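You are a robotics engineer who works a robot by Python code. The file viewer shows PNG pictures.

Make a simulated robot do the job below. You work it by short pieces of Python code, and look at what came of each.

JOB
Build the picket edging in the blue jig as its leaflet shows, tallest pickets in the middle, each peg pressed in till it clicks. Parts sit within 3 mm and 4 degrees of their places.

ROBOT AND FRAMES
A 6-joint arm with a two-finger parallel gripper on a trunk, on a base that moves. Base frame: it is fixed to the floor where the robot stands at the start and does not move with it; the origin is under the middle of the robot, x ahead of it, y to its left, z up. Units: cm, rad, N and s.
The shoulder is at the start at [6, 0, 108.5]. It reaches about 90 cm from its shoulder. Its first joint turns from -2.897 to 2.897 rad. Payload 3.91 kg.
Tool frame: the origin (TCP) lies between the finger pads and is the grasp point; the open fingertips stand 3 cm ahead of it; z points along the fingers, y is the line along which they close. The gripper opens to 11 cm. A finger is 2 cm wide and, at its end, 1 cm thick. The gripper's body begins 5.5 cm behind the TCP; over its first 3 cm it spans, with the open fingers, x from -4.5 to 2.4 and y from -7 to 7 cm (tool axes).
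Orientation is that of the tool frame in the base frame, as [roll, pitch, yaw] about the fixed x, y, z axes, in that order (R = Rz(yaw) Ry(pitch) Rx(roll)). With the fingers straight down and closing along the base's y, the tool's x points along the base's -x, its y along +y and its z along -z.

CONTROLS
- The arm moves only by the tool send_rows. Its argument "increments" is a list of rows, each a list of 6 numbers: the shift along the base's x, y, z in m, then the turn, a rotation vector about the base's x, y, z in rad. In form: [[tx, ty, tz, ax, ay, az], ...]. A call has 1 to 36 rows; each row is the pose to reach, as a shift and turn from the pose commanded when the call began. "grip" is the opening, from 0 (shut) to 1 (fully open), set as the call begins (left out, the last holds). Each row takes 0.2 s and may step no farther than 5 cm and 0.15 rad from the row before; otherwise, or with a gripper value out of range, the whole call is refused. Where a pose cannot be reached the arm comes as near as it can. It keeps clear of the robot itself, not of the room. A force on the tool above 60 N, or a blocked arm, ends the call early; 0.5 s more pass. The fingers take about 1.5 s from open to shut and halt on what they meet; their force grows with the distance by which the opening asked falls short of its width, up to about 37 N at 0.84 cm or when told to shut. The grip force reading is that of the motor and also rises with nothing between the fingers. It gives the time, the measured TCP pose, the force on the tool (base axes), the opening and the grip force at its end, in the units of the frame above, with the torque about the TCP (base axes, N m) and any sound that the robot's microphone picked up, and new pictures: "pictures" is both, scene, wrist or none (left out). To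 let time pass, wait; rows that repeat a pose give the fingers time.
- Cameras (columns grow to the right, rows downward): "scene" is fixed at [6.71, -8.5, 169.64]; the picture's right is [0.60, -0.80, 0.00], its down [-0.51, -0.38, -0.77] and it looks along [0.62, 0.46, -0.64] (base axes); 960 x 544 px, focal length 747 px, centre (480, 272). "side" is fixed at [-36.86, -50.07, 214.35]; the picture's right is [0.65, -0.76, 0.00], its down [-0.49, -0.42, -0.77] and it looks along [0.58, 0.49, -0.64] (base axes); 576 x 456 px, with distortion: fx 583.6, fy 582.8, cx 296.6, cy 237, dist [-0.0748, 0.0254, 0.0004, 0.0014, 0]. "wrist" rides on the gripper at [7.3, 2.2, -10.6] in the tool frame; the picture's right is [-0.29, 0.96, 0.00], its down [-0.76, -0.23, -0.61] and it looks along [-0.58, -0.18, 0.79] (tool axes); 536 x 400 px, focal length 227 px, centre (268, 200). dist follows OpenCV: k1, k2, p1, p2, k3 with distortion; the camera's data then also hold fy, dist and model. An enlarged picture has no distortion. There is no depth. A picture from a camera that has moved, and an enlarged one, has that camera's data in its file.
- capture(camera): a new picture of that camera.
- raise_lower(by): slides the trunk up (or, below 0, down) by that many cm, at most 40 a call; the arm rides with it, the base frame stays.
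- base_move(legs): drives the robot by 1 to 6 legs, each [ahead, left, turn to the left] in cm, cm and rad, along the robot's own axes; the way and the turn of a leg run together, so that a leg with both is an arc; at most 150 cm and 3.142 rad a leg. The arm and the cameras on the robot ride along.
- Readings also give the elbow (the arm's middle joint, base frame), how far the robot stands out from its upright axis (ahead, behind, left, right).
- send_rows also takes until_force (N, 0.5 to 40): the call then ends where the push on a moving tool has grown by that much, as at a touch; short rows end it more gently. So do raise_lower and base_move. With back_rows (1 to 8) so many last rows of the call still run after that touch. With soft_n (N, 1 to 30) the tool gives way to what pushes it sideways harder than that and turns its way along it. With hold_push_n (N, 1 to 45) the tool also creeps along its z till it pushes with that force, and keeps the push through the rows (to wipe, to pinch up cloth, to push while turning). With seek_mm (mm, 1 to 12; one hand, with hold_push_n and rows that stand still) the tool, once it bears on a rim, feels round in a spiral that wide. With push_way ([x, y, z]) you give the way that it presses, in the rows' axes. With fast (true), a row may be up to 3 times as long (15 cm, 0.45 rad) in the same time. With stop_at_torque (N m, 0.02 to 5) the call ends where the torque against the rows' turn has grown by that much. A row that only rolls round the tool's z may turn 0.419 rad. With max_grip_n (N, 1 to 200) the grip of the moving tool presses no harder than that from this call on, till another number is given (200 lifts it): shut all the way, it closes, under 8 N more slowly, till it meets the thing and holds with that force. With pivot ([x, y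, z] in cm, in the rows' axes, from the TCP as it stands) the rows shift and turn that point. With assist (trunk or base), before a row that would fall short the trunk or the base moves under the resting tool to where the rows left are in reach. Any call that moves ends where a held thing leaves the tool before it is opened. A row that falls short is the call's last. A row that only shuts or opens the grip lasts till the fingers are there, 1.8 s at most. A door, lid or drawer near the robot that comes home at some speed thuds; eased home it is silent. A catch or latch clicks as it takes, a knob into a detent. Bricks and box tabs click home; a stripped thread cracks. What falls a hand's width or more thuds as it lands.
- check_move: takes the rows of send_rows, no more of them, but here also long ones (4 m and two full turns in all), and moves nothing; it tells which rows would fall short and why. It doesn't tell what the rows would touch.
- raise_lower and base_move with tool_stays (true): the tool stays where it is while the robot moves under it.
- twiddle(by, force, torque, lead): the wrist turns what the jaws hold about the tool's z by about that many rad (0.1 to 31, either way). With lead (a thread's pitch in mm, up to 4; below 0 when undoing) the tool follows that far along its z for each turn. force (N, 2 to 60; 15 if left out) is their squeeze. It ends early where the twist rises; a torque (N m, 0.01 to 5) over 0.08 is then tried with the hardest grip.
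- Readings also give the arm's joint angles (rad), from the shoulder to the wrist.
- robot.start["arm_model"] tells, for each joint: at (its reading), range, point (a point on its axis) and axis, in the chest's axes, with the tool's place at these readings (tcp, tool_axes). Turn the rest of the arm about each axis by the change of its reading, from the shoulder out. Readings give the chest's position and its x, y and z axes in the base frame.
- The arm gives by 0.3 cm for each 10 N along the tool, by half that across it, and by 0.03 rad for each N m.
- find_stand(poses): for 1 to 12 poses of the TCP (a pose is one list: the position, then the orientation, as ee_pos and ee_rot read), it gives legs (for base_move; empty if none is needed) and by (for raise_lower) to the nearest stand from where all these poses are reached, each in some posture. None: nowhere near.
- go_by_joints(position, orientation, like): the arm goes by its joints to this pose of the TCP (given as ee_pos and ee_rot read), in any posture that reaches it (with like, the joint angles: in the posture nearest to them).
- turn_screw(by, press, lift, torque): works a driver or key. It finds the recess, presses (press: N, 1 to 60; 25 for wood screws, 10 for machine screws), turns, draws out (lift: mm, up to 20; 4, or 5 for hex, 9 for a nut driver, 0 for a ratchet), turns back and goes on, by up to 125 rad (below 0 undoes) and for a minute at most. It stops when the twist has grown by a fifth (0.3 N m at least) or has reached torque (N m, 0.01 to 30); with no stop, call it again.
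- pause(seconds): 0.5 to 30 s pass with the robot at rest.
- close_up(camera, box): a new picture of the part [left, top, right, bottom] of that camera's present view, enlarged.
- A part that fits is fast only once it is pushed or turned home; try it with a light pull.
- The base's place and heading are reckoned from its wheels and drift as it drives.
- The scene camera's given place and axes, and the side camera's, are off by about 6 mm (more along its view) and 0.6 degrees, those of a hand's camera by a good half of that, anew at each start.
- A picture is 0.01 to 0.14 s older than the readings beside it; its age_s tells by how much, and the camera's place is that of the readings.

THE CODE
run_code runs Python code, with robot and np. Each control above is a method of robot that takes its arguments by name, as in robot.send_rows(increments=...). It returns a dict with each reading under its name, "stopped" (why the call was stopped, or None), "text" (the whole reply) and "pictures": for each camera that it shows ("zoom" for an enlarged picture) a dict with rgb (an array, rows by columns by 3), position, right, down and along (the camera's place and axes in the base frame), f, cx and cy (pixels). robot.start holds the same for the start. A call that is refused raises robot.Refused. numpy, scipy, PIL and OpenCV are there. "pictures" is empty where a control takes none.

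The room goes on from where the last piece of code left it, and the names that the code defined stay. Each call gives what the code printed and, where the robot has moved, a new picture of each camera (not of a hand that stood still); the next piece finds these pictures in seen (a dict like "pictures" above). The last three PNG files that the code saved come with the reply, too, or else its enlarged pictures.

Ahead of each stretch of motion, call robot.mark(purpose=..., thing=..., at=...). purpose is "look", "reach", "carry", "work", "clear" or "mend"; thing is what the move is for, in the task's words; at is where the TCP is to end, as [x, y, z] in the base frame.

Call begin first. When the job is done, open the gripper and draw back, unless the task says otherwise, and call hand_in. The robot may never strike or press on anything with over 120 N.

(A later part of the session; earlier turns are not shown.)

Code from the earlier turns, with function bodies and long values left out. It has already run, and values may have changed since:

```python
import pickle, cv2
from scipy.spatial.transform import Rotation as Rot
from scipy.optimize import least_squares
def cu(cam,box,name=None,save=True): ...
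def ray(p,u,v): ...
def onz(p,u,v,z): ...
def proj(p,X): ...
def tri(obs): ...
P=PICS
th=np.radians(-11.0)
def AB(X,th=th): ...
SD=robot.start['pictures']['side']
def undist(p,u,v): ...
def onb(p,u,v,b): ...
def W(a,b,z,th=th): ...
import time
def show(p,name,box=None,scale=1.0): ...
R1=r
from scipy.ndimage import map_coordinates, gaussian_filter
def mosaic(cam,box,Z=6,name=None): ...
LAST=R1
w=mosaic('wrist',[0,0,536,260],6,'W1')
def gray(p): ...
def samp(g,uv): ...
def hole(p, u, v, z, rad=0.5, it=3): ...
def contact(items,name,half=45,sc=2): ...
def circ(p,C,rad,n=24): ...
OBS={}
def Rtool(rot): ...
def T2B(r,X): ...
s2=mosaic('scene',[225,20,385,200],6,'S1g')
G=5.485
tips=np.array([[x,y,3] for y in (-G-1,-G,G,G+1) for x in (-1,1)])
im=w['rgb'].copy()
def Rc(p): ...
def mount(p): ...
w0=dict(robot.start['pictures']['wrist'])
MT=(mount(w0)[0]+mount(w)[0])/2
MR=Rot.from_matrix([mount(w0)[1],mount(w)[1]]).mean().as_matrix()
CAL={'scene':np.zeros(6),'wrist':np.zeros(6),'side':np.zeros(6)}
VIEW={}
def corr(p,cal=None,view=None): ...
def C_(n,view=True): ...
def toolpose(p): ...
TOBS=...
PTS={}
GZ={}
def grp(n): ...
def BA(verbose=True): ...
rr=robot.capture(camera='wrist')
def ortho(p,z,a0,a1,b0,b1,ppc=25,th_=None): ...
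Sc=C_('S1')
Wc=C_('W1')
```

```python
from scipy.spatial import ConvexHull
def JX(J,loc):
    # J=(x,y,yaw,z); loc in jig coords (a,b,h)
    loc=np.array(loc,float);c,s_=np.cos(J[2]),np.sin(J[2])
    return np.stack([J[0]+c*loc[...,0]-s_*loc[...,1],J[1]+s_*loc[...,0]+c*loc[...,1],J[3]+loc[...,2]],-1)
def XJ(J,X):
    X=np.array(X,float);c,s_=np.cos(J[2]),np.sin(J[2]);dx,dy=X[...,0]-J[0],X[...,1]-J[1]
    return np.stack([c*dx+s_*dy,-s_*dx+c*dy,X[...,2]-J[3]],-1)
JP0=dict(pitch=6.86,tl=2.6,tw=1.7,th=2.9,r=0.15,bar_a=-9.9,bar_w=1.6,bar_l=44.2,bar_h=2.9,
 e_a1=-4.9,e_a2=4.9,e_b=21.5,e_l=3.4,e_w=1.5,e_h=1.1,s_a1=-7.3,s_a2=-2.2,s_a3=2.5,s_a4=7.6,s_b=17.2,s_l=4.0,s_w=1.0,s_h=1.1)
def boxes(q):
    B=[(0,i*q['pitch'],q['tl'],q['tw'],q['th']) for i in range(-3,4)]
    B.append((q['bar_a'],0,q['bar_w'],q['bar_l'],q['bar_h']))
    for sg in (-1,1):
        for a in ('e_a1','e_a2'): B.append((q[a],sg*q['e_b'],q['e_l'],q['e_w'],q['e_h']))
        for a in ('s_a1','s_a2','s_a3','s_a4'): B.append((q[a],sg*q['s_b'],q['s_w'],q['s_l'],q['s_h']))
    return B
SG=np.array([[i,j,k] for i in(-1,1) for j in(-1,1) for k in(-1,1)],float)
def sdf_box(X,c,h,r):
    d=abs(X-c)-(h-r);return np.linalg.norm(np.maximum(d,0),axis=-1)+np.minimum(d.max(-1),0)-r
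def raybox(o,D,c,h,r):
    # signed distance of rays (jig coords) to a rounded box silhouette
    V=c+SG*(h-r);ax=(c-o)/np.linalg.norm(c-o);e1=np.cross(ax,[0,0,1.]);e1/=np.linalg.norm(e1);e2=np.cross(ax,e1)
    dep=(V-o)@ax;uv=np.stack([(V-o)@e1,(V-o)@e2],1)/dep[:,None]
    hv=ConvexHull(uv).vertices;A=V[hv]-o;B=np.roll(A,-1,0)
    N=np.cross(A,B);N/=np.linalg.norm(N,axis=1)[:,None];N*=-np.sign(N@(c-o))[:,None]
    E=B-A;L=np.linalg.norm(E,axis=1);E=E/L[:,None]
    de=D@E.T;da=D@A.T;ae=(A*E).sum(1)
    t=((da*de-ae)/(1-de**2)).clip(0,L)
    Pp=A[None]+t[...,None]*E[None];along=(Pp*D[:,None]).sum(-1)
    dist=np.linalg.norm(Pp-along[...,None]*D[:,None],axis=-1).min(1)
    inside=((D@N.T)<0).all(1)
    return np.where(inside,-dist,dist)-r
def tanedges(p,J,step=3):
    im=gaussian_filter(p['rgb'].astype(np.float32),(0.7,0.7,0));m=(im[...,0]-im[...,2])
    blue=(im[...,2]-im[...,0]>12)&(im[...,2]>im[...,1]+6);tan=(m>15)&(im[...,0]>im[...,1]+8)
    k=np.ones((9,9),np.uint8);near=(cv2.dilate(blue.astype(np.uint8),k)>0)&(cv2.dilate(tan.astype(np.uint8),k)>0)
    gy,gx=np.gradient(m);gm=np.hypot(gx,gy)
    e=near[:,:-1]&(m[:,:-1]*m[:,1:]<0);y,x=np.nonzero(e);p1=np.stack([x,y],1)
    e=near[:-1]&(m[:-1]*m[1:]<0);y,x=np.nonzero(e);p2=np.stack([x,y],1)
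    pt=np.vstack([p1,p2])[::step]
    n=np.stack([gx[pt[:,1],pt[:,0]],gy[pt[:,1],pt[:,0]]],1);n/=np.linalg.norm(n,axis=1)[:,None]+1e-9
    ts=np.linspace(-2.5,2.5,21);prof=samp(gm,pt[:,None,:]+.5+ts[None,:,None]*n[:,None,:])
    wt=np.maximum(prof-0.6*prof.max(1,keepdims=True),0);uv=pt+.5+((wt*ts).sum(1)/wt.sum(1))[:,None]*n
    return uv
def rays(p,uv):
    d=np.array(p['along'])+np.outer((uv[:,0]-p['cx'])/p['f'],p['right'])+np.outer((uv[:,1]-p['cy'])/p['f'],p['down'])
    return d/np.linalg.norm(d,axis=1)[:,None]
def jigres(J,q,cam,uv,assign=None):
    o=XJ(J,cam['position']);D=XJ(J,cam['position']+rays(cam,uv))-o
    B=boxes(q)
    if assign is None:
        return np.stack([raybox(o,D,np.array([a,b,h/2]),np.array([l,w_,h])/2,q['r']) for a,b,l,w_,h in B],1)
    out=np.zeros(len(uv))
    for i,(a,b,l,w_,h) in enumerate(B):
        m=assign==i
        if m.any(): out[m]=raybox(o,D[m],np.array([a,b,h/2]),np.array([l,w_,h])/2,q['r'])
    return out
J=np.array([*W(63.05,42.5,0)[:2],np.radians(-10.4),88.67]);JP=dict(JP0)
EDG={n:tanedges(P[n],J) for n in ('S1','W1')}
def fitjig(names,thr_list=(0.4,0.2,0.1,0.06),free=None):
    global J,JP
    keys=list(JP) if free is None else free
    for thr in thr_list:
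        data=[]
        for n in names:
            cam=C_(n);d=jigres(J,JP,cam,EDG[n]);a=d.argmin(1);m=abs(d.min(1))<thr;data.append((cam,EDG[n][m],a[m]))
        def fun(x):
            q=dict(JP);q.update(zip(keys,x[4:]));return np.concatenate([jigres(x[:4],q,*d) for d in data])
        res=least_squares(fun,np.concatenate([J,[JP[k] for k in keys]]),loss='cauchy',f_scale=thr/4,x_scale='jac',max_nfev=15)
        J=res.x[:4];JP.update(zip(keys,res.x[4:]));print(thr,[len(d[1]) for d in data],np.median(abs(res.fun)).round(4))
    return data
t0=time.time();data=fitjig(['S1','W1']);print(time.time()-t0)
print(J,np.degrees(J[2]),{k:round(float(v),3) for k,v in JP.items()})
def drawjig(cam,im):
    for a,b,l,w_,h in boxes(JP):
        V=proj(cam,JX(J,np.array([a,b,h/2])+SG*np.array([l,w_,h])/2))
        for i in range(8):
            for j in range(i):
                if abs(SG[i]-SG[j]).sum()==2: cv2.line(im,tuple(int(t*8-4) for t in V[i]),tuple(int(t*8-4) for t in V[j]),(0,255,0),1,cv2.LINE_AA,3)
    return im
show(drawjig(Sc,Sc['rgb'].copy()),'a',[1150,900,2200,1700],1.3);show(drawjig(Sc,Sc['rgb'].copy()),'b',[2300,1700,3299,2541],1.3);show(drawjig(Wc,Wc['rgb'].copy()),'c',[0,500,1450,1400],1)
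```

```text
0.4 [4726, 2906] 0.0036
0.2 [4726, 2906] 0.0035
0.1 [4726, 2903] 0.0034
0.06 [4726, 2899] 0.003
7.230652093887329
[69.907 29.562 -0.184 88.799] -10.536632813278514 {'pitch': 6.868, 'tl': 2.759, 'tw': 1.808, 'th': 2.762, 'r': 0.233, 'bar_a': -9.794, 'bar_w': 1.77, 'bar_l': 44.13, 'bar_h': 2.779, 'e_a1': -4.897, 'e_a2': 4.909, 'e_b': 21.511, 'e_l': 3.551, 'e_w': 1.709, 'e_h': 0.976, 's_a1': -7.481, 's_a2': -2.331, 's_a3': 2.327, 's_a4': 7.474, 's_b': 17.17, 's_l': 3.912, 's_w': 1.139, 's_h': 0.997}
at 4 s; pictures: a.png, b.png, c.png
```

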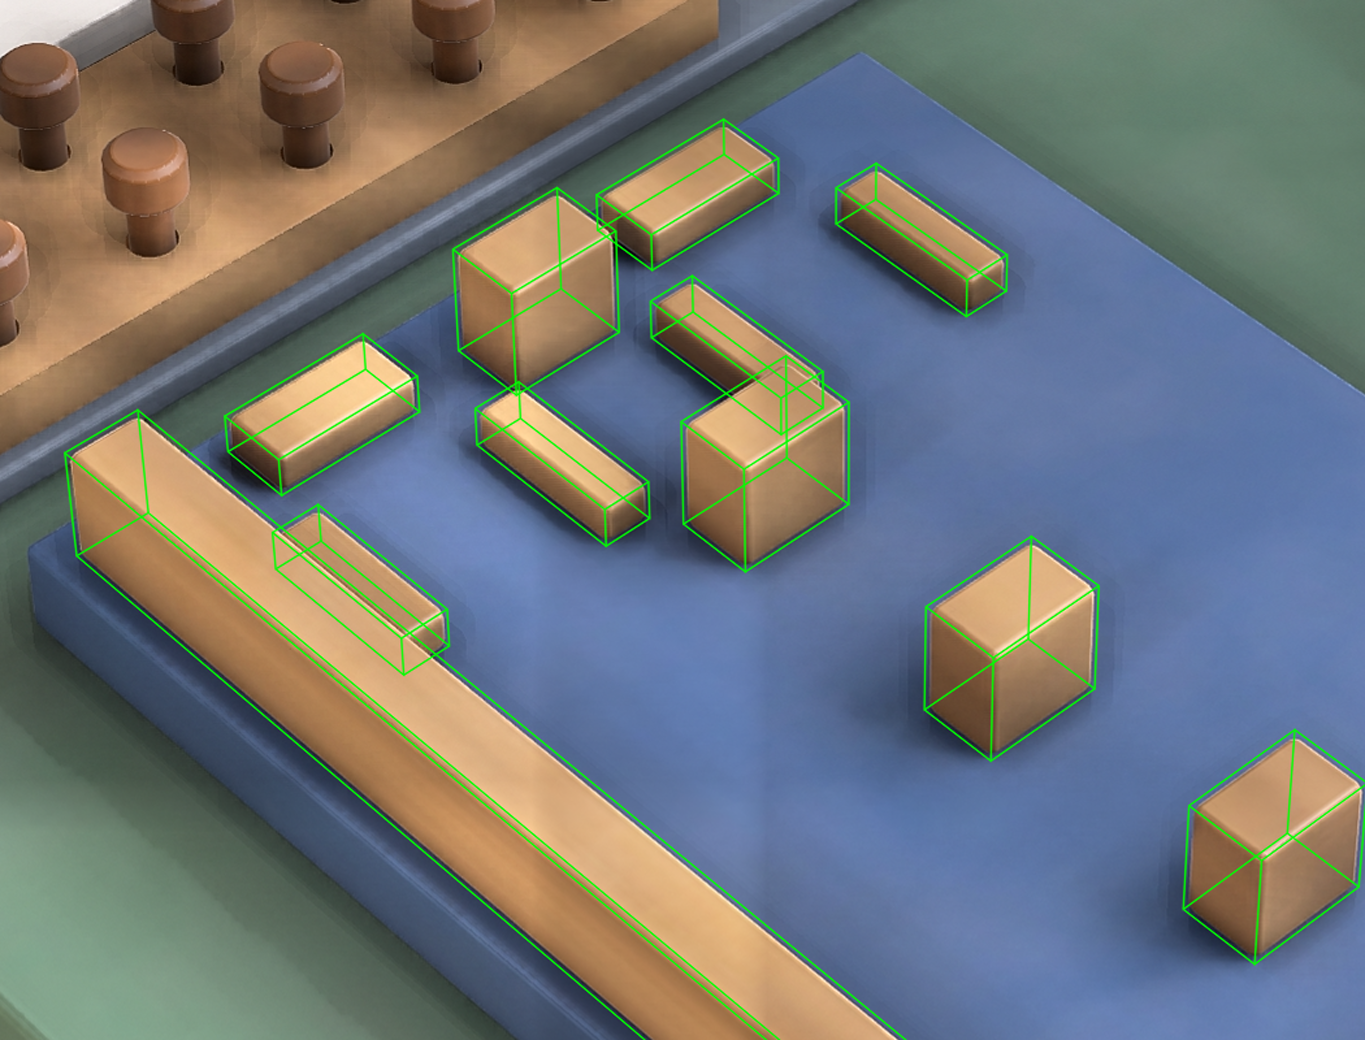

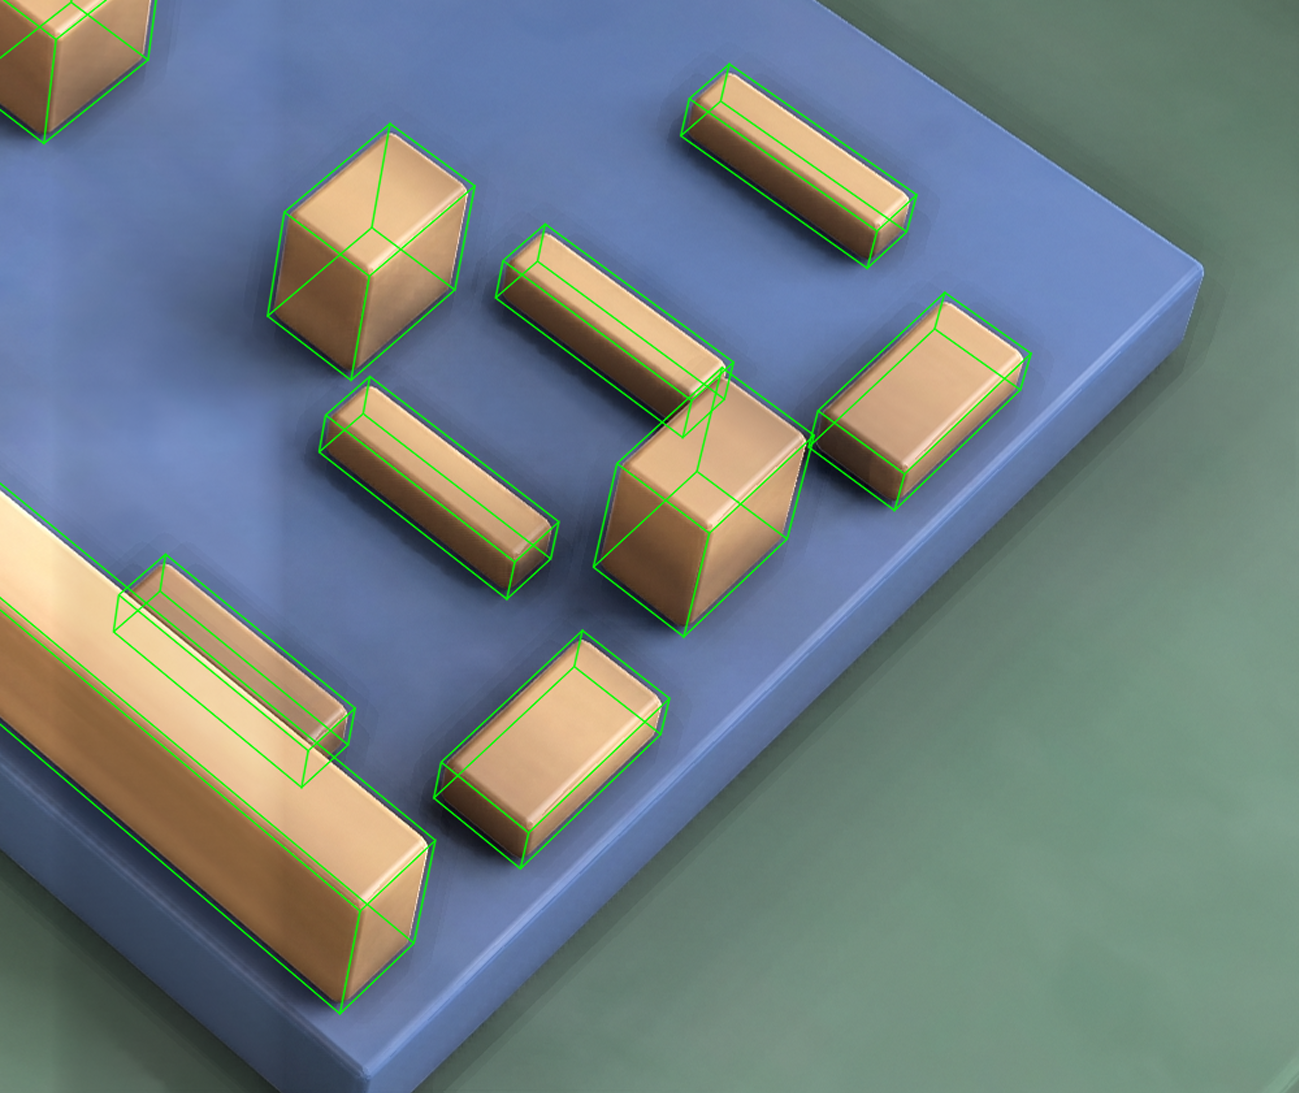

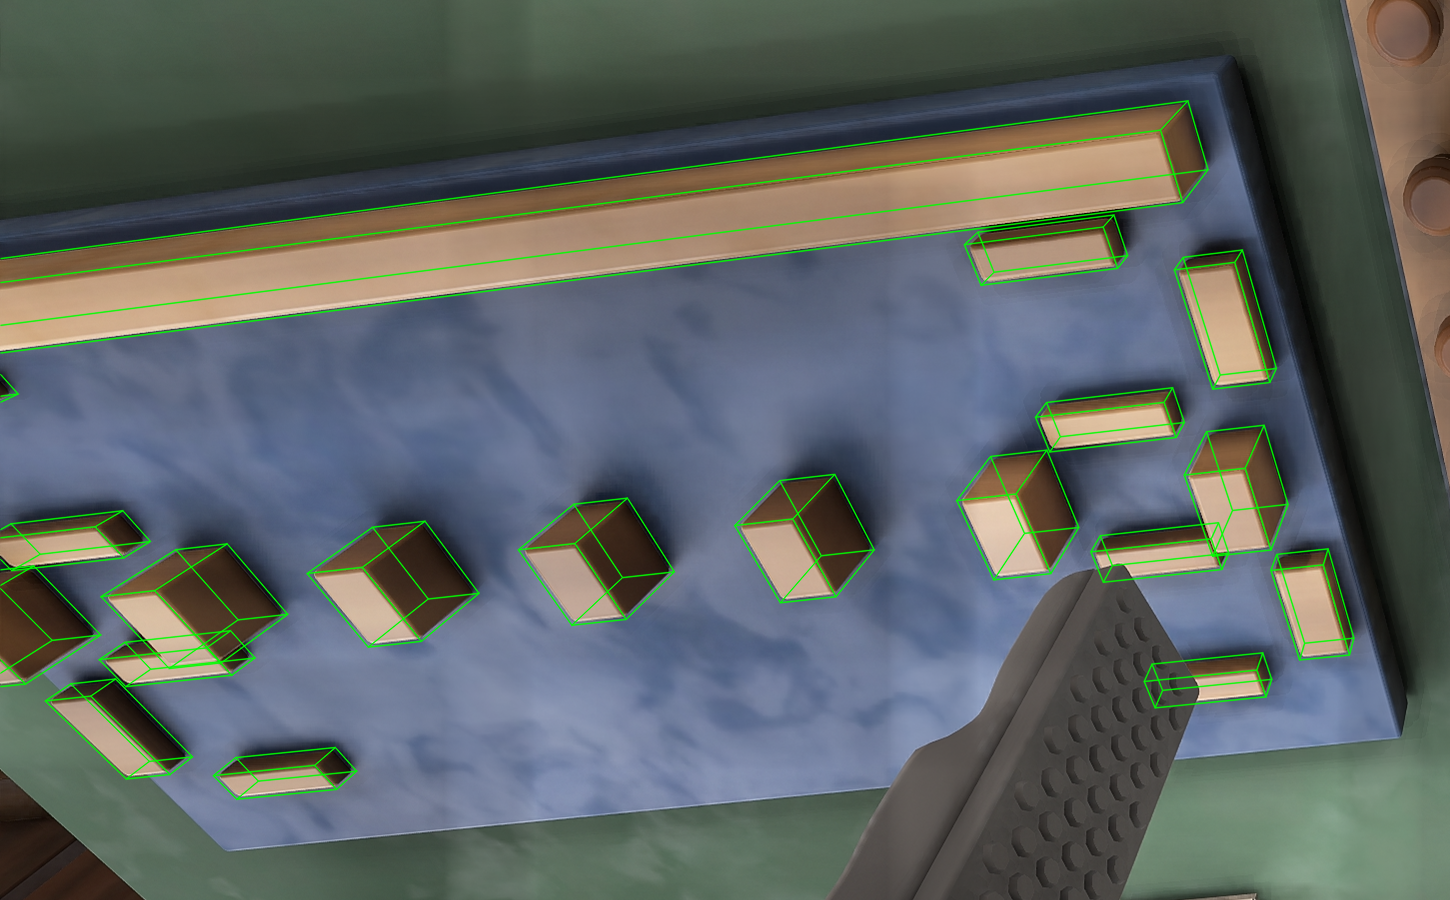

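```python
def edge(p,A,B,wdt=0.3,n=40,sign=0,ch=None):
    # offsets (cm, to the left of A->B in the horizontal plane) of the strongest edge
    A=np.array(A,float);B=np.array(B,float);t=(B-A)/np.linalg.norm(B-A);nn=np.array([-t[1],t[0],0])
    s=np.linspace(0,1,n);o=np.linspace(-wdt,wdt,81)
    X=A+s[:,None,None]*(B-A)+o[None,:,None]*nn;uv=proj(p,X)
    if ch is None:
        if 'c' not in p: p['c']=[gaussian_filter(p['rgb'][...,i].astype(np.float32),0.7) for i in range(3)]
        I=np.stack([samp(c,uv) for c in p['c']],-1);d=np.linalg.norm(np.gradient(gaussian_filter(I,(1,1,0)),axis=1),axis=-1)
    else:
        I=samp(ch,uv);d=sign*np.gradient(gaussian_filter(I,(1,1)),axis=1)
    wt=np.maximum(d-0.7*d.max(1,keepdims=True),0)
    j=d.argmax(1);wt*=abs(np.arange(81)[None]-j[:,None])<10
    off=(wt*o).sum(1)/np.maximum(wt.sum(1),1e-9)
    res=least_squares(lambda x:x[0]+x[1]*(s-.5)-off,[np.median(off),0],loss='cauchy',f_scale=0.01)
    return res.x[0],res.x[1]/np.linalg.norm(B-A),np.median(abs(res.fun))
def frame2(P0,P1):
    t=(P1-P0);t[2]=0;t/=np.linalg.norm(t);return t,np.array([-t[1],t[0],0])
Sc=C_('S1');Wc=C_('W1')
for rn,k in (('rA',5),('rB',6)):
    H=np.array([PTS[f'{rn}{i}'] for i in range(k)]);t,nn=frame2(H[0],H[-1]);pit=np.linalg.norm(H[-1]-H[0])/(k-1);c=H.mean(0)+t*pit*(2.5-(k-1)/2)
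    print(rn,c,np.degrees(np.arctan2(t[1],t[0]))-90,pit)
    # nn points to the robot
    print(' far edge',edge(Sc,c-19*t-1.95*nn,c+8*t-1.95*nn),' near edge',edge(Sc,c-19*t+1.95*nn,c+8*t+1.95*nn))
    print(' right end',edge(Sc,c-20.55*t+1.6*nn,c-20.55*t-1.6*nn),' left end',edge(Sc,c+20.55*t+1.6*nn,c+20.55*t+0.8*nn))
    dz=np.array([0,0,-2.0]);print(' bottom right end',edge(Sc,c-20.55*t+1.6*nn+dz,c-20.55*t-1.6*nn+dz,0.5))
    if rn=='rA': print(' W far',edge(Wc,c-19*t-1.95*nn,c+2*t-1.95*nn),'near',edge(Wc,c-19*t+1.95*nn,c+2*t+1.95*nn),'end',edge(Wc,c-20.55*t+1.6*nn,c-20.55*t-1.6*nn),'bottom near',edge(Wc,c-15*t+1.95*nn+dz,c+0*t+1.95*nn+dz,0.5))
for i in range(6):
    f_,t_=PTS[f'k{i}f'],PTS[f'k{i}t'];t,nn=frame2(f_,t_);c=(f_+t_)/2
    print(i,c,np.degrees(np.arctan2(t[1],t[0])).round(2),np.linalg.norm(t_-f_).round(3))
    for cam in (Sc,Wc):
        print('   left',np.array(edge(cam,c-8*t+2.4*nn,c-1*t+2.4*nn)),'right',np.array(edge(cam,c-8*t-2.4*nn,c-1*t-2.4*nn,0.2)),'foot',np.array(edge(cam,c-8.75*t+2*nn,c-8.75*t-2*nn)))
show(ortho(Sc,88.432,45,92,64,122,22),'a')
show(Wc,'b',[1300,350,1950,1300],1.3)
```

```text
rA [92.97  75.316 89.423] -11.16303449119745 6.867382049869547
 far edge (np.float64(-0.014614061583674938), np.float64(4.6800867448135985e-05), np.float64(0.0009890429714087823))  near edge (np.float64(0.012771822446240703), np.float64(5.254967509268113e-05), np.float64(0.0008628367091141446))
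 right end (np.float64(-0.05878360288321604), np.float64(-0.00227874624105785), np.float64(0.003180341303515903))  left end (np.float64(0.039718027396251736), np.float64(-0.0036020037690947964), np.float64(0.002207505365050346))
 bottom right end (np.float64(-0.1840452196520509), np.float64(-0.0007150048789140901), np.float64(0.0015059213145648676))
 W far (np.float64(-0.011162003074643156), np.float64(0.0002905148651880526), np.float64(0.0009117122591165957)) near (np.float64(0.013029256173990587), np.float64(0.00020478322182498077), np.float64(0.0005195798072971641)) end (np.float64(-0.06243910965570777), np.float64(-0.0006784900355642834), np.float64(0.0013568662622336393)) bottom near (np.float64(0.13115059613595106), np.float64(0.0006066531304563608), np.float64(0.0008313012701652578))
rB [100.996  79.904  89.423] -10.392981402804352 6.862104784998967
 far edge (np.float64(-0.018740669016050013), np.float64(0.0001650626846734714), np.float64(0.0009653911203966886))  near edge (np.float64(0.01207678396813924), np.float64(-6.029075897371447e-05), np.float64(0.0012701127848331346))
 right end (np.float64(-0.06057547933890807), np.float64(0.0011266073298642112), np.float64(0.004140881709889157))  left end (np.float64(0.2838678754153306), np.float64(-0.016831811044451823), np.float64(0.005008521459719972))
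 bottom right end (np.float64(-0.18878435581798958), np.float64(-0.0001397340151114128), np.float64(0.0018078339244564784))
0 [71.679 67.705 88.432] -10.7 9.804
   left [ 0.043 -0.002  0.001] right [-0.057  0.004  0.008] foot [-0.087  0.005  0.002]
   left [ 0.049 -0.001  0.002] right [-0.067  0.003  0.004] foot [-0.218  0.     0.   ]
1 [73.028 74.853 88.432] -10.75 9.812
   left [0.054 0.    0.001] right [-0.06   0.     0.001] foot [-0.064  0.002  0.003]
   left [0.044 0.001 0.001] right [-0.048  0.001  0.001] foot [-0.223  0.001  0.   ]
2 [74.366 81.961 88.433] -10.82 9.8
   left [0.039 0.001 0.001] right [-0.085  0.001  0.001] foot [-0.075  0.001  0.003]
   left [0.046 0.002 0.001] right [-0.037  0.002  0.001] foot [-0.213  0.002  0.001]
3 [75.714 89.118 88.432] -10.77 9.809
   left [0.05  0.    0.001] right [-0.068  0.     0.002] foot [-0.062  0.002  0.003]
   left [0.046 0.    0.001] right [-0.05   0.     0.001] foot [-0.215  0.     0.001]
4 [77.051 96.223 88.432] -10.76 9.798
   left [ 0.043 -0.     0.002] right [-0.088  0.001  0.002] foot [-0.083  0.002  0.003]
   left [ 0.045 -0.001  0.   ] right [-0.049  0.001  0.001] foot [-0.204 -0.     0.001]
5 [ 78.396 103.356  88.432] -10.9 9.8
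   left [0.035 0.003 0.004] right [-0.114  0.003  0.003] foot [-0.078  0.003  0.002]
   left [ 0.021 -0.007  0.185] right [-0.08   0.002  0.006] foot [-0.048  0.183  0.068]
at 4 s; pictures: a.png, b.png
```

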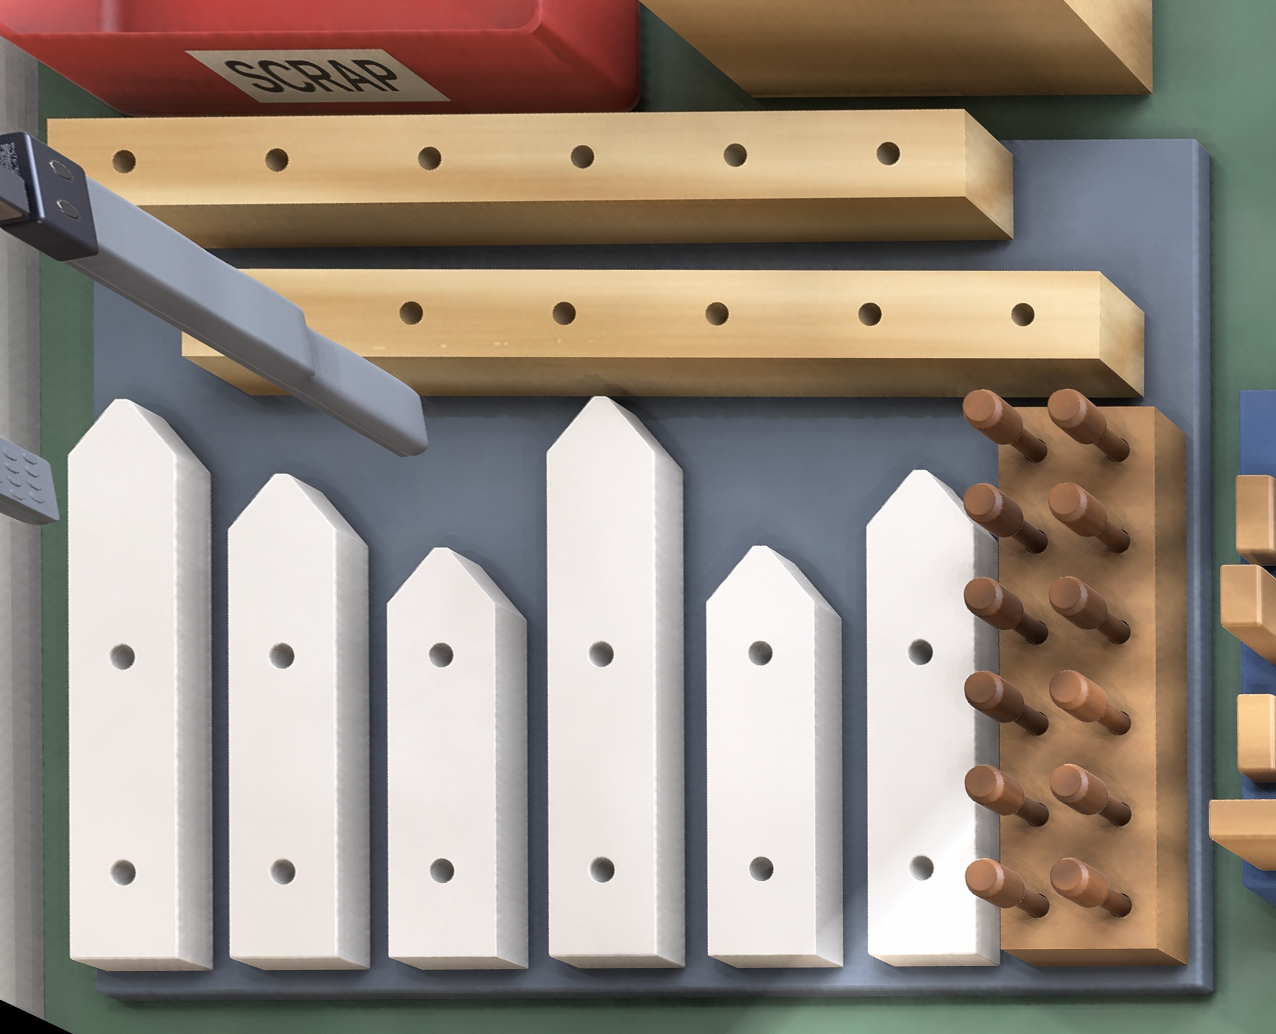

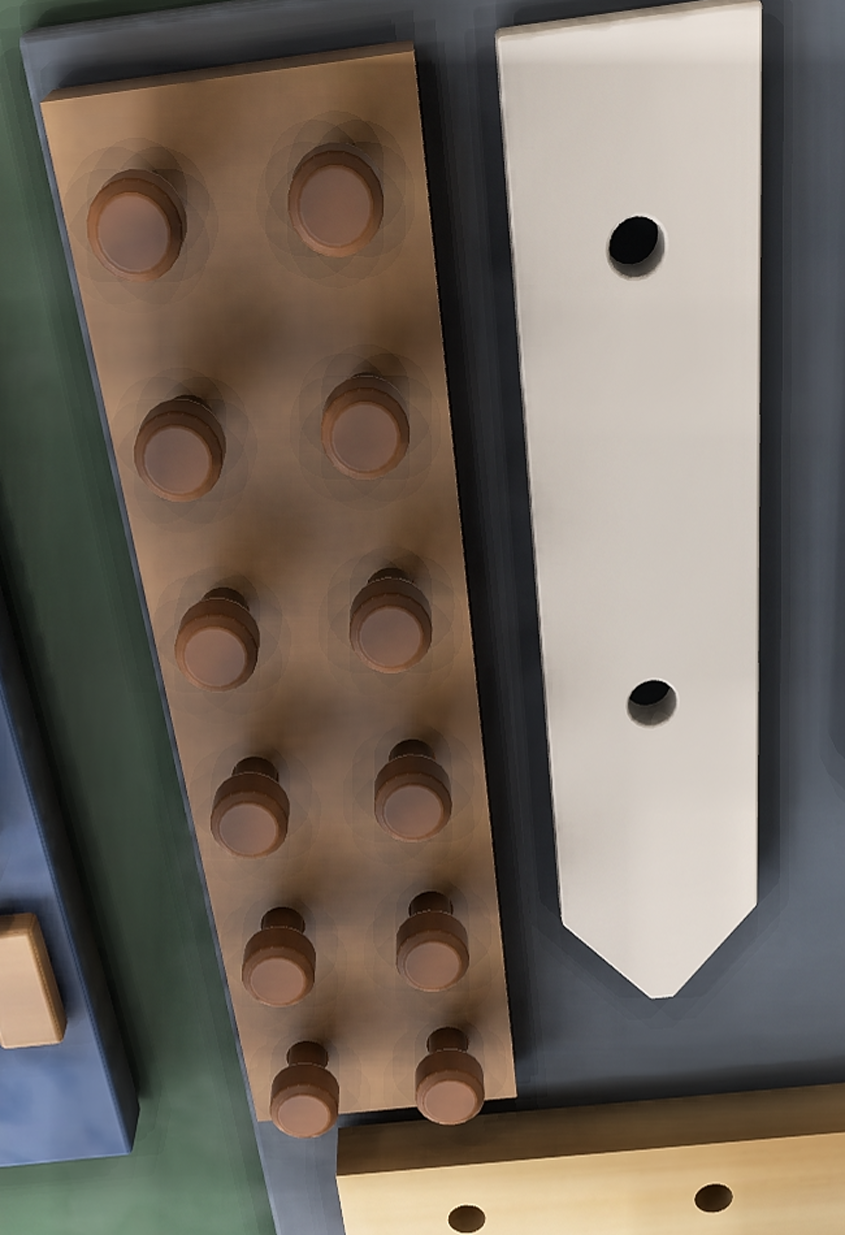

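```python
# calibrate the side camera on the known holes
D1=mosaic('side',[150,130,420,340],6,'D1');D2=mosaic('side',[110,40,206,116],6,'D2')
show(D1,'a',scale=0.9);show(D2,'b')
Sc=C_('S1');k6=6*0.45
def s1(u,v): return ((u-480)*4482.2/747.3+1739.5,(v-272)*4482.2/747.3+911.7)
print('block',[AB(onz(Sc,u/.45,v/.45,87.0)) for u,v in [(744,195),(923,307),(991,269)]])
Xb=onz(Sc,923/.45,307/.45,87.0)
def heightat(p,u,v,X):
    o,d=ray(p,u,v);t=((X[:2]-o[:2])@d[:2])/(d[:2]@d[:2]);return (o+t*d)
top=heightat(Sc,926/.45,223/.45,Xb);print('block top',top)
Xd=onz(Sc,825/.45,130/.45,top[2]);Xy=onz(Sc,908/.45,176/.45,top[2]);print('driver',AB(Xd),'yellow',AB(Xy))
print('driver top',heightat(Sc,*s1(496,93),Xd),'yellow top',heightat(Sc,*s1(529,125),Xy))
Xt=onz(Sc,695/.45,168/.45,87.0);print('tray corner',AB(Xt),heightat(Sc,693/.45,130/.45,Xt))
print('table',[AB(onz(Sc,*s1(u,v),87)) for u,v in [(183,213),(430,111),(899,362),(470,490)]],'leaflet',[AB(onz(Sc,*s1(u,v),87)) for u,v in [(567,285),(787,424)]])
print('wall',[AB(onz(Sc,*s1(u,v),0)) for u,v in [(90,540),(262,468)]])
```

```text
block [array([89.394, 89.878, 87.   ]), array([89.261, 71.077, 87.   ]), array([95.955, 71.024, 87.   ])]
block top [101.154  52.784  93.914]
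driver [92.28  84.244 93.914] yellow [92.383 75.999 93.914]
driver top [106.644  65.109 109.458] yellow top [105.22   56.924 106.32 ]
tray corner [89.104 95.163 87.   ] [105.605  76.437  90.327]
table [array([ 44.458, 121.381,  87.   ]), array([106.065, 121.738,  87.   ]), array([106.89 ,  10.799,  87.   ]), array([44.321, 37.411, 87.   ])] leaflet [array([83.267, 56.707, 87.   ]), array([83.841, 15.851, 87.   ])]
wall [array([  2.893, 135.966,   0.   ]), array([ 45.501, 126.234,   0.   ])]
at 4 s; pictures: a.png, b.png
```

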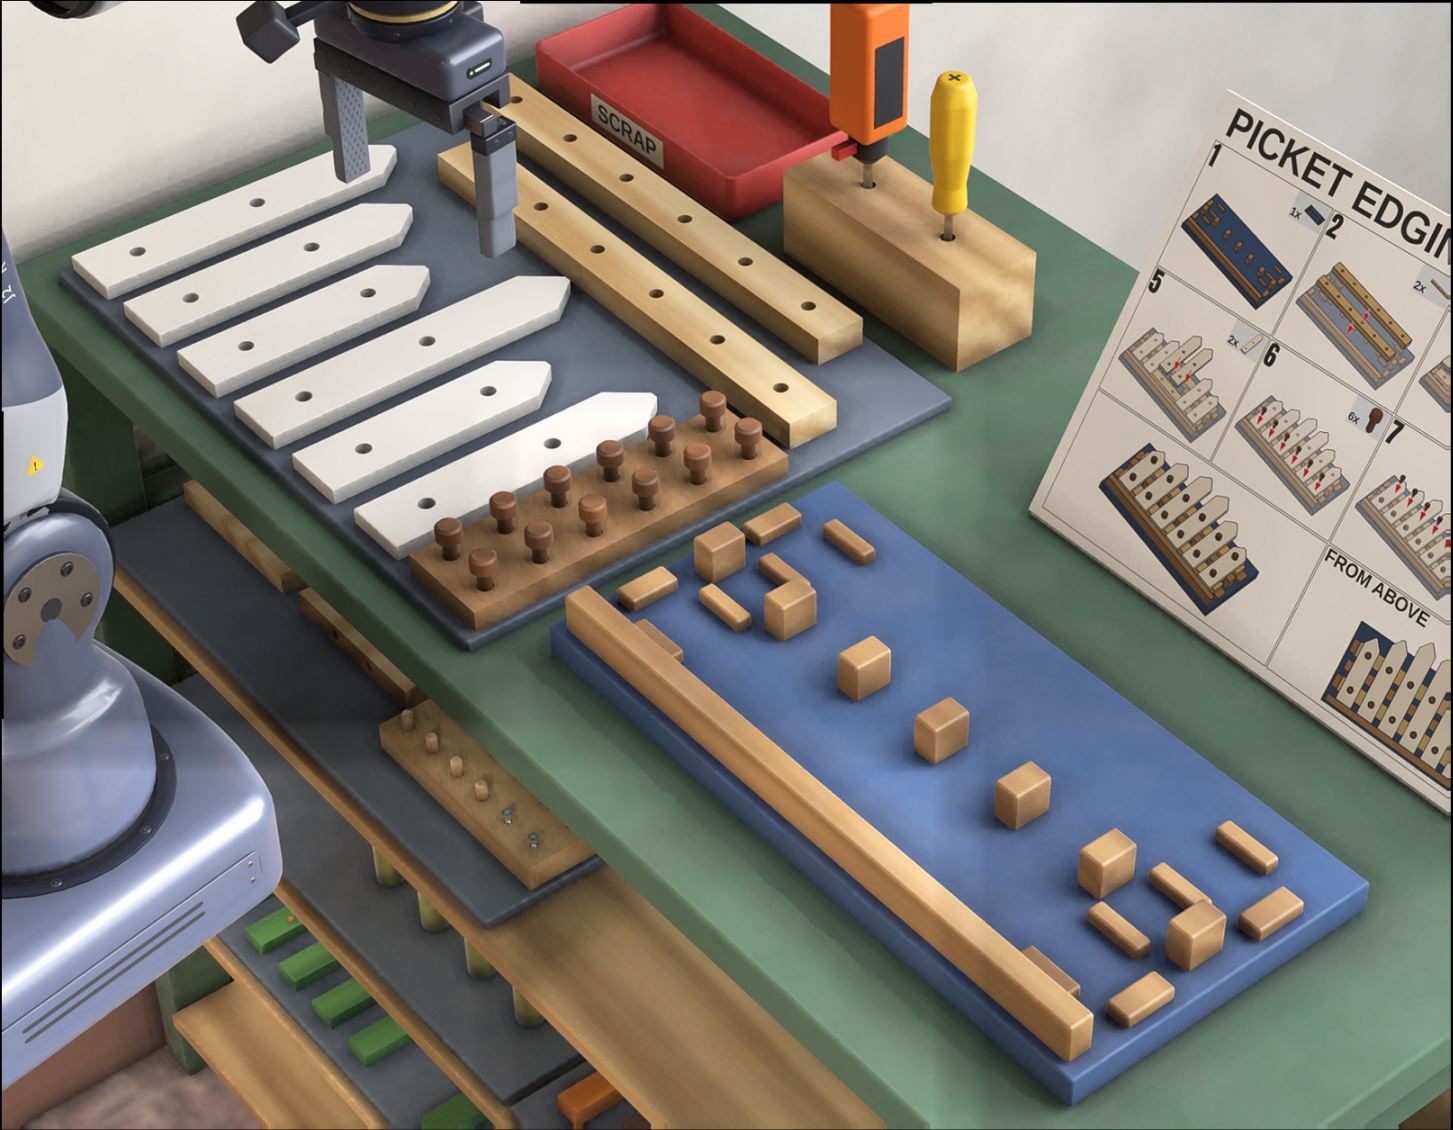

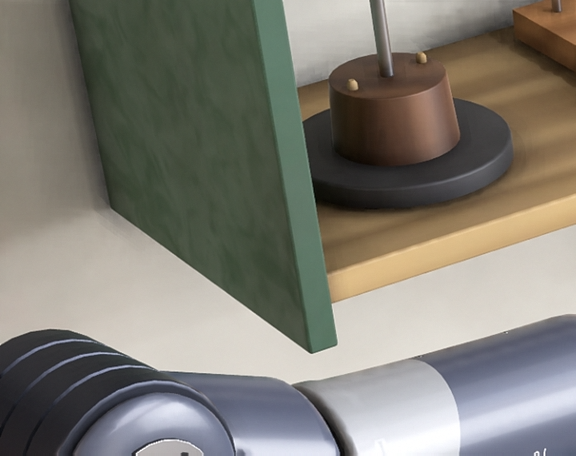

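```python
Dh={'k0f':(427,503),'k0t':(553,443),'k1f':(363,448),'k1t':(488,391),'k2f':(304,396),'k2t':(427,341),'k3f':(246,346),'k3t':(368,293),'k4f':(191,297),'k4t':(311,247),'k5f':(137,251),'k5t':(257,202),
'rA0':(781,387),'rA1':(717,339),'rA2':(657,293),'rA3':(598,249),'rA4':(541,206),'rB0':(809,306),'rB1':(746,261),'rB2':(685,219),'rB3':(626,177),'rB4':(570,138),'rB5':(516,99)}
XX=[];UV=[]
for n,(u,v) in Dh.items():
    uv,rad,e,C=hole(P['D1'],u/.9,v/.9,PTS[n][2]);XX.append(PTS[n]);UV.append(uv)
XX=np.array(XX);UV=np.array(UV)
EDG['D1']=tanedges(P['D1'],J)
def fs(x): return np.concatenate([(proj(corr(P['D1'],x),XX)-UV).ravel()/0.4,x/np.array([3,3,.6,.01,.01,.03])])
res=least_squares(fs,np.zeros(6),loss='soft_l1');CAL['side']=res.x;print(res.x,abs(res.fun).mean())
for thr in (0.5,0.15):
    d=jigres(J,JP,C_('D1'),EDG['D1']);m=abs(d.min(1))<thr;a=d.argmin(1)[m];uv=EDG['D1'][m]
    res=least_squares(lambda x:np.concatenate([fs(x),jigres(J,JP,corr(P['D1'],x),uv,a)/0.1]),CAL['side'],loss='soft_l1',x_scale='jac');CAL['side']=res.x;print(res.x,m.sum(),abs(res.fun[:46]).mean(),np.median(abs(res.fun[52:]))*.1)
D2c=C_('D2');s0f=corr(P['s0f'])
X,e=tri([(s0f,347,58),(D2c,312,353)]);print('shelf corner',AB(X),e)
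for b in (123,126,129):
    X=onb(D2c,112,208,b);print(b,AB(X),AB(onz(D2c,312,353,X[2])),AB(onz(s0f,347,58,X[2])))
SDc=corr(dict(SD,cam='side'))
for u,v in [(130,352),(165,337),(92,368)]: print('floor',AB(onz(SDc,*undist(SD,u,v),0)))
p=cu('side',[60,270,200,380],'a')
def Rt(yaw,lean=0.0):
    # fingers down; tool x points along azimuth yaw; lean>0 swings the wrist toward tool +x
    x=np.array([np.cos(yaw),np.sin(yaw),0]);z=np.array([0,0,-1.]);y=np.cross(z,x)
    return Rot.from_rotvec(y*(-lean)).as_matrix()@np.stack([x,y,z],1)
CMD=[np.array(R1['ee_pos']),Rtool(R1['ee_rot'])]
def row(p,R): return [*((np.array(p)-CMD[0])/100),*Rot.from_matrix(R@CMD[1].T).as_rotvec()]
yA=np.radians(-11.163-90);yB=np.radians(-10.39-90)
print(Rt(yB,0.4))
print(robot.check_move(increments=[row([92.97,75.3,99],Rt(yA)),row([92.97,75.3,91],Rt(yA))])['text'])
for ln in (0,0.25,0.35,0.45):
    print(ln,robot.check_move(increments=[row([101,79.9,96],Rt(yB,ln)),row([101,79.9,91],Rt(yB,ln))])['text'])
```

```text
[ 2.158  2.126 -1.871 -0.002  0.006  0.   ] 0.2983085622598366
[ 2.068  2.165 -1.933 -0.002  0.005  0.   ] 2114 0.2726280952281033 0.004667868052798882
[ 2.07   2.179 -1.858 -0.002  0.005  0.   ] 2097 0.2543572899347848 0.0045870794403923
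shelf corner [ 45.177 101.346 128.778] [0.014, 0.014]
123 [ 44.315 123.    129.492] [ 44.56  100.011 129.492] [ 44.54   99.473 129.492]
126 [ 45.492 126.    128.082] [ 45.741 102.62  128.082] [ 45.834 103.207 128.082]
129 [ 46.669 129.    126.673] [ 46.923 105.23  126.673] [ 47.128 106.94  126.673]
floor [ 20.094 125.787   0.   ]
floor [ 37.238 123.603  -0.   ]
floor [  2.321 128.197  -0.   ]
[[-0.166 -0.984  0.07 ]
 [-0.906  0.18   0.383]
 [-0.389  0.    -0.921]]
every row is in reach
0 would fall short: row 1, 2 (row 1: joint 3 at its end (1 is at the shoulder); short by 2.2 cm and 0.07 rad; no clear posture reaches the last pose from here; it does with the base 10.0 cm ahead and 0.0 to the left; it does with the tool turned by [-0.087, -0.524, 0.0] rad about the base axes; with assist the robot looks for a place from which the rows are in reach)
0.25 every row is in reach
0.35 every row is in reach
0.45 every row is in reach
at 4 s; pictures: scene, wrist, side, a.png
```

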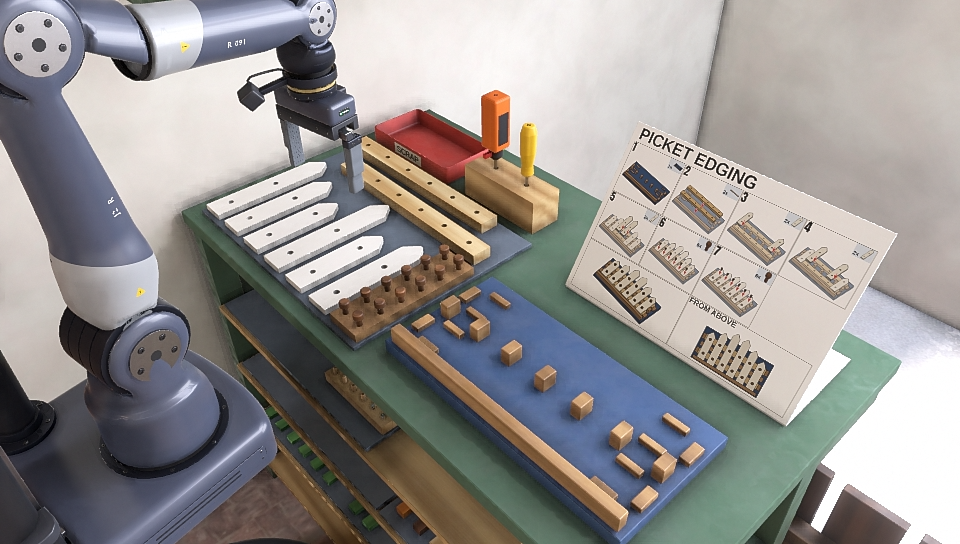

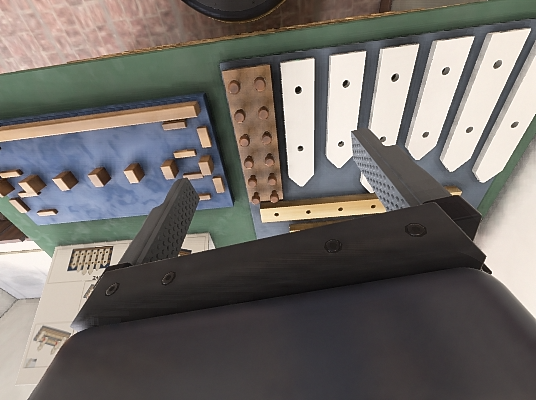

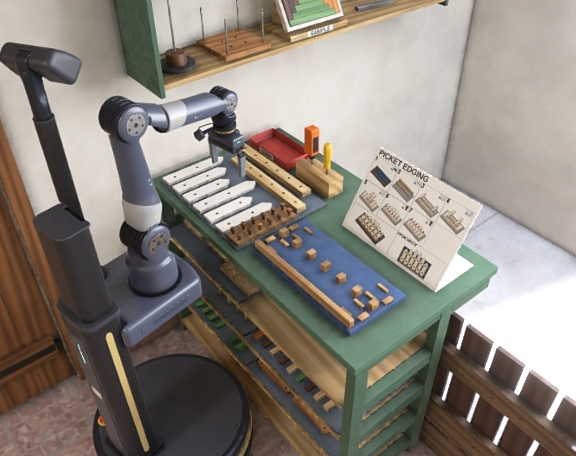

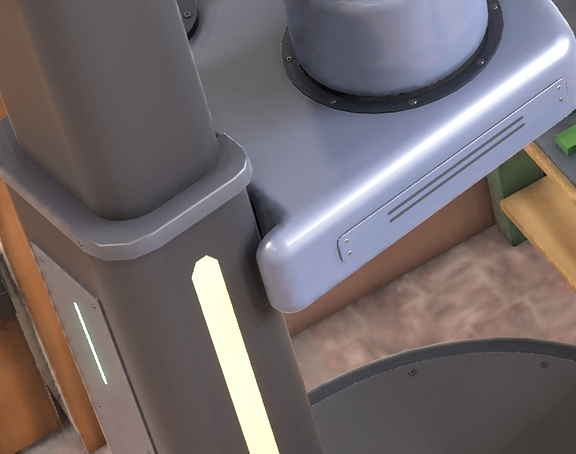

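```python
from scipy.spatial.transform import Slerp
LOG=[]
def plan(wps,v=3.6,w=0.12,blend=3.0,acc=1.3,vend=None):
    # wps: list of (pos,R or None). Rounded corners, eased ends.
    Ps=[CMD[0]]+[np.array(p,float) for p,_ in wps];Rs=[CMD[1]]
    for _,R in wps: Rs.append(Rs[-1] if R is None else R)
    Q=np.array([np.concatenate([p,Rot.from_matrix(R@CMD[1].T).as_rotvec()*v/w]) for p,R in zip(Ps,Rs)])
    pts=[Q[0]]
    for i in range(1,len(Q)-1):
        d0,d1=Q[i]-Q[i-1],Q[i+1]-Q[i];l0,l1=np.linalg.norm(d0[:3])+1e-9,np.linalg.norm(d1[:3])+1e-9
        bl=blend[i-1] if np.ndim(blend) else blend
        A=Q[i]-d0*min(bl/l0,0.5);B=Q[i]+d1*min(bl/l1,0.5)
        for t in np.linspace(0,1,12): pts.append((1-t)**2*A+2*t*(1-t)*Q[i]+t*t*B)
    pts.append(Q[-1]);pts=np.array(pts);d=np.diff(pts,axis=0)
    s=np.concatenate([[0],np.cumsum(np.maximum(np.linalg.norm(d[:,:3],axis=1),np.linalg.norm(d[:,3:],axis=1))+1e-9)]);L=s[-1]
    for n in range(1,37):
        st=np.minimum(np.minimum((np.arange(n)+.5)*acc,(n-.5-np.arange(n))*acc*0.8),v)
        if st.sum()>=L: break
    else: raise ValueError('too long')
    ss=np.cumsum(st)*L/st.sum();out=np.stack([np.interp(ss,s,pts[:,k]) for k in range(6)],1)
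    return [[*((o[:3]-CMD[0])/100),*(o[3:]*w/v)] for o in out],Ps[-1],Rs[-1]
def rowposes(rows): return [(CMD[0]+np.array(r[:3])*100,Rot.from_rotvec(r[3:]).as_matrix()@CMD[1]) for r in rows]
def send(rows,quiet=False,**kw):
    global LAST
    end=rowposes(rows)[-1]
    r=robot.send_rows(increments=[[float(x) for x in q] for q in rows],**kw);LAST=r
    CMD[0],CMD[1]=end
    e=np.array(r['ee_pos'])-CMD[0];er=Rot.from_matrix(Rtool(r['ee_rot'])@CMD[1].T).as_rotvec()
    LOG.append((CMD[0].copy(),CMD[1].copy(),{k:v for k,v in r.items() if k!='pictures'}))
    extra={k:v for k,v in r.items() if k not in R1}
    if not quiet or r['stopped'] or extra:
        print('t',r['time_s'],'pos',r['ee_pos'],'err',e.round(2),(er*1000).round(0),'F',r['contact_force'],'T',r['torque'],'gap',r['finger_gap'],r['grasp_force'],'| stopped:',r['stopped'],extra if extra else '')
    return r
def go(wps,v=3.6,w=0.12,blend=3.0,acc=1.3,**kw):
    rows,_,_=plan(wps,v,w,blend,acc);return send(rows,**kw)
def mark(purpose,thing,at): robot.mark(purpose=purpose,thing=thing,at=[round(float(x),2) for x in at])
cA=np.array([92.97,75.316,89.423])
hov=cA+[0,0,7.5]
mark('reach','first rail',cA+[0,0,1.6])
r=go([(hov+[-1.5,-0.5,5],Rt(yA)),(hov,None)],blend=5,grip=0.49)
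print(r['text'])
```

```text
t 7.9 pos [92.9, 75.17, 97.04] err [-0.07 -0.15  0.12] [ 6.  1. -3.] F [0.4, 0.2, 0.3] T [0.01, -0.01, -0.01] gap 5.38 0.2 | stopped: None {"joints allow a turn about the tool's z of": [4.189, -1.745]}
time_s: 7.9
ee_pos: [92.9, 75.17, 97.04]
ee_rot: [3.139, 0.006, -1.769]
contact_force: [0.4, 0.2, 0.3]
torque: [0.01, -0.01, -0.01]
finger_gap: 5.38
grasp_force: 0.2
joint angles: [-0.185, 1.07, 0.0, 0.745, 0.005, 1.325, -1.201]
elbow: [61.47, 69.29, 128.77]
joints allow a turn about the tool's z of: [4.189, -1.745]
trunk travel left (down, up): [-52.5, 6.5]
robot x, y, heading: [25.66, 64.37, -0.005]
stands out: [73.4, 29.6, 29.6, 29.6]
chest position: [25.61, 64.22, 108.54]
chest axes: [[0.9999, -0.0101, -0.0012], [0.0101, 0.9999, -0.0007], [0.0012, 0.0007, 1.0]]
at 8 s; pictures: scene, wrist, side
```

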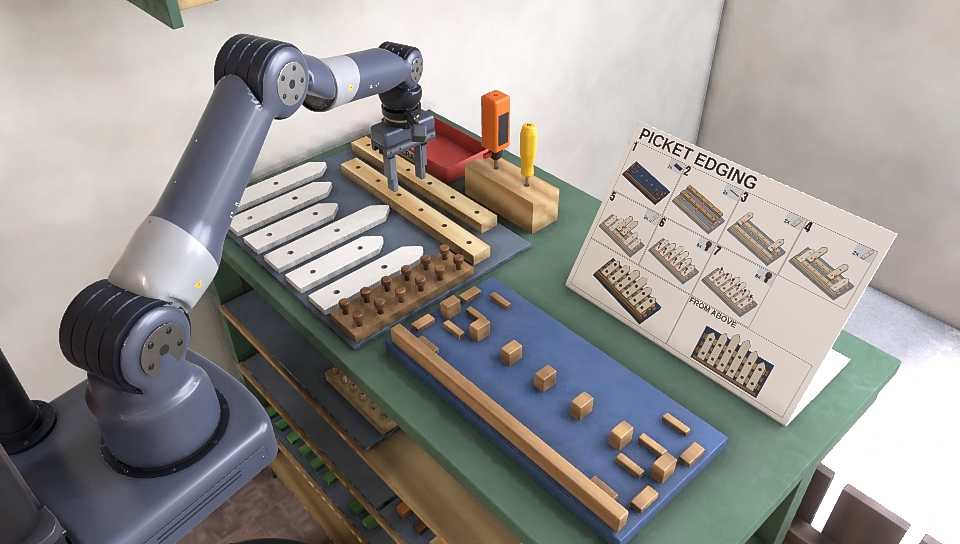

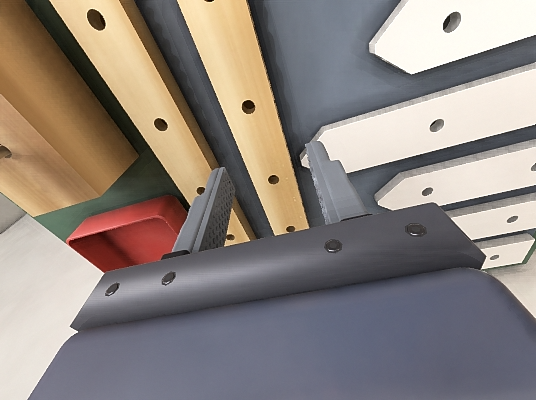

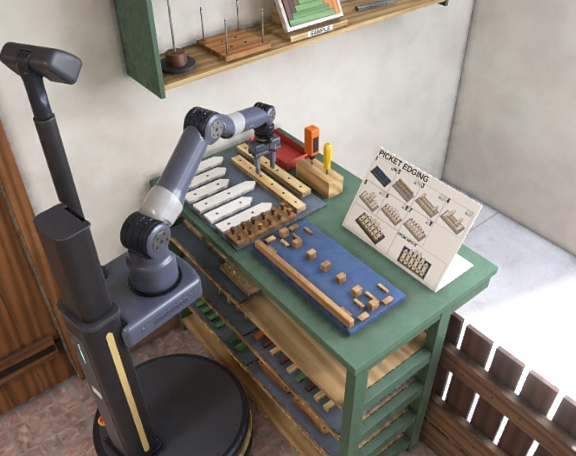

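```python
w=mosaic('wrist',[60,0,536,275],6,'W2');s3=mosaic('scene',[320,110,480,200],6,'S2g')
print(mount(w)[0],Rot.from_matrix(mount(w)[1]@MR.T).as_rotvec()*1000, 'MT',MT)
def addholes(pn,names,png='a',it2=True):
    cam=C_(pn);items=[]
    for n in names:
        uv=proj(cam,PTS[n])
        if not(30<uv[0]<cam['rgb'].shape[1]-30 and 30<uv[1]<cam['rgb'].shape[0]-30): print(n,'outside');continue
        uv,rad,e,C=hole(cam,*uv,PTS[n][2],0.5)
        uv,rad,e,C=hole(cam,*uv,PTS[n][2],0.5)
        ok=e<0.03 and 0.46<rad<0.6
        print(pn,n,(C-PTS[n])[:2],round(rad,3),round(e,3),ok)
        if ok: OBS[pn,n]=uv
        items.append((cam,uv,circ(cam,C,rad),n))
    if png: contact(items,png,half=60,sc=1.5)
cam=C_('W2');im=cam['rgb'].copy()
for n,X in PTS.items():
    q=proj(cam,X);cv2.circle(im,tuple(int(t) for t in q),6,(255,0,0),-1);cv2.putText(im,n,tuple(int(t)+10 for t in q),0,1.2,(0,160,0),2)
show(im,'b',scale=0.5);show(s3,'c')
```

```text
[  7.352   2.159 -10.579] [ 0.322 -0.32   0.227] MT [  7.266   2.159 -10.651]
at 8 s; pictures: b.png, c.png
```

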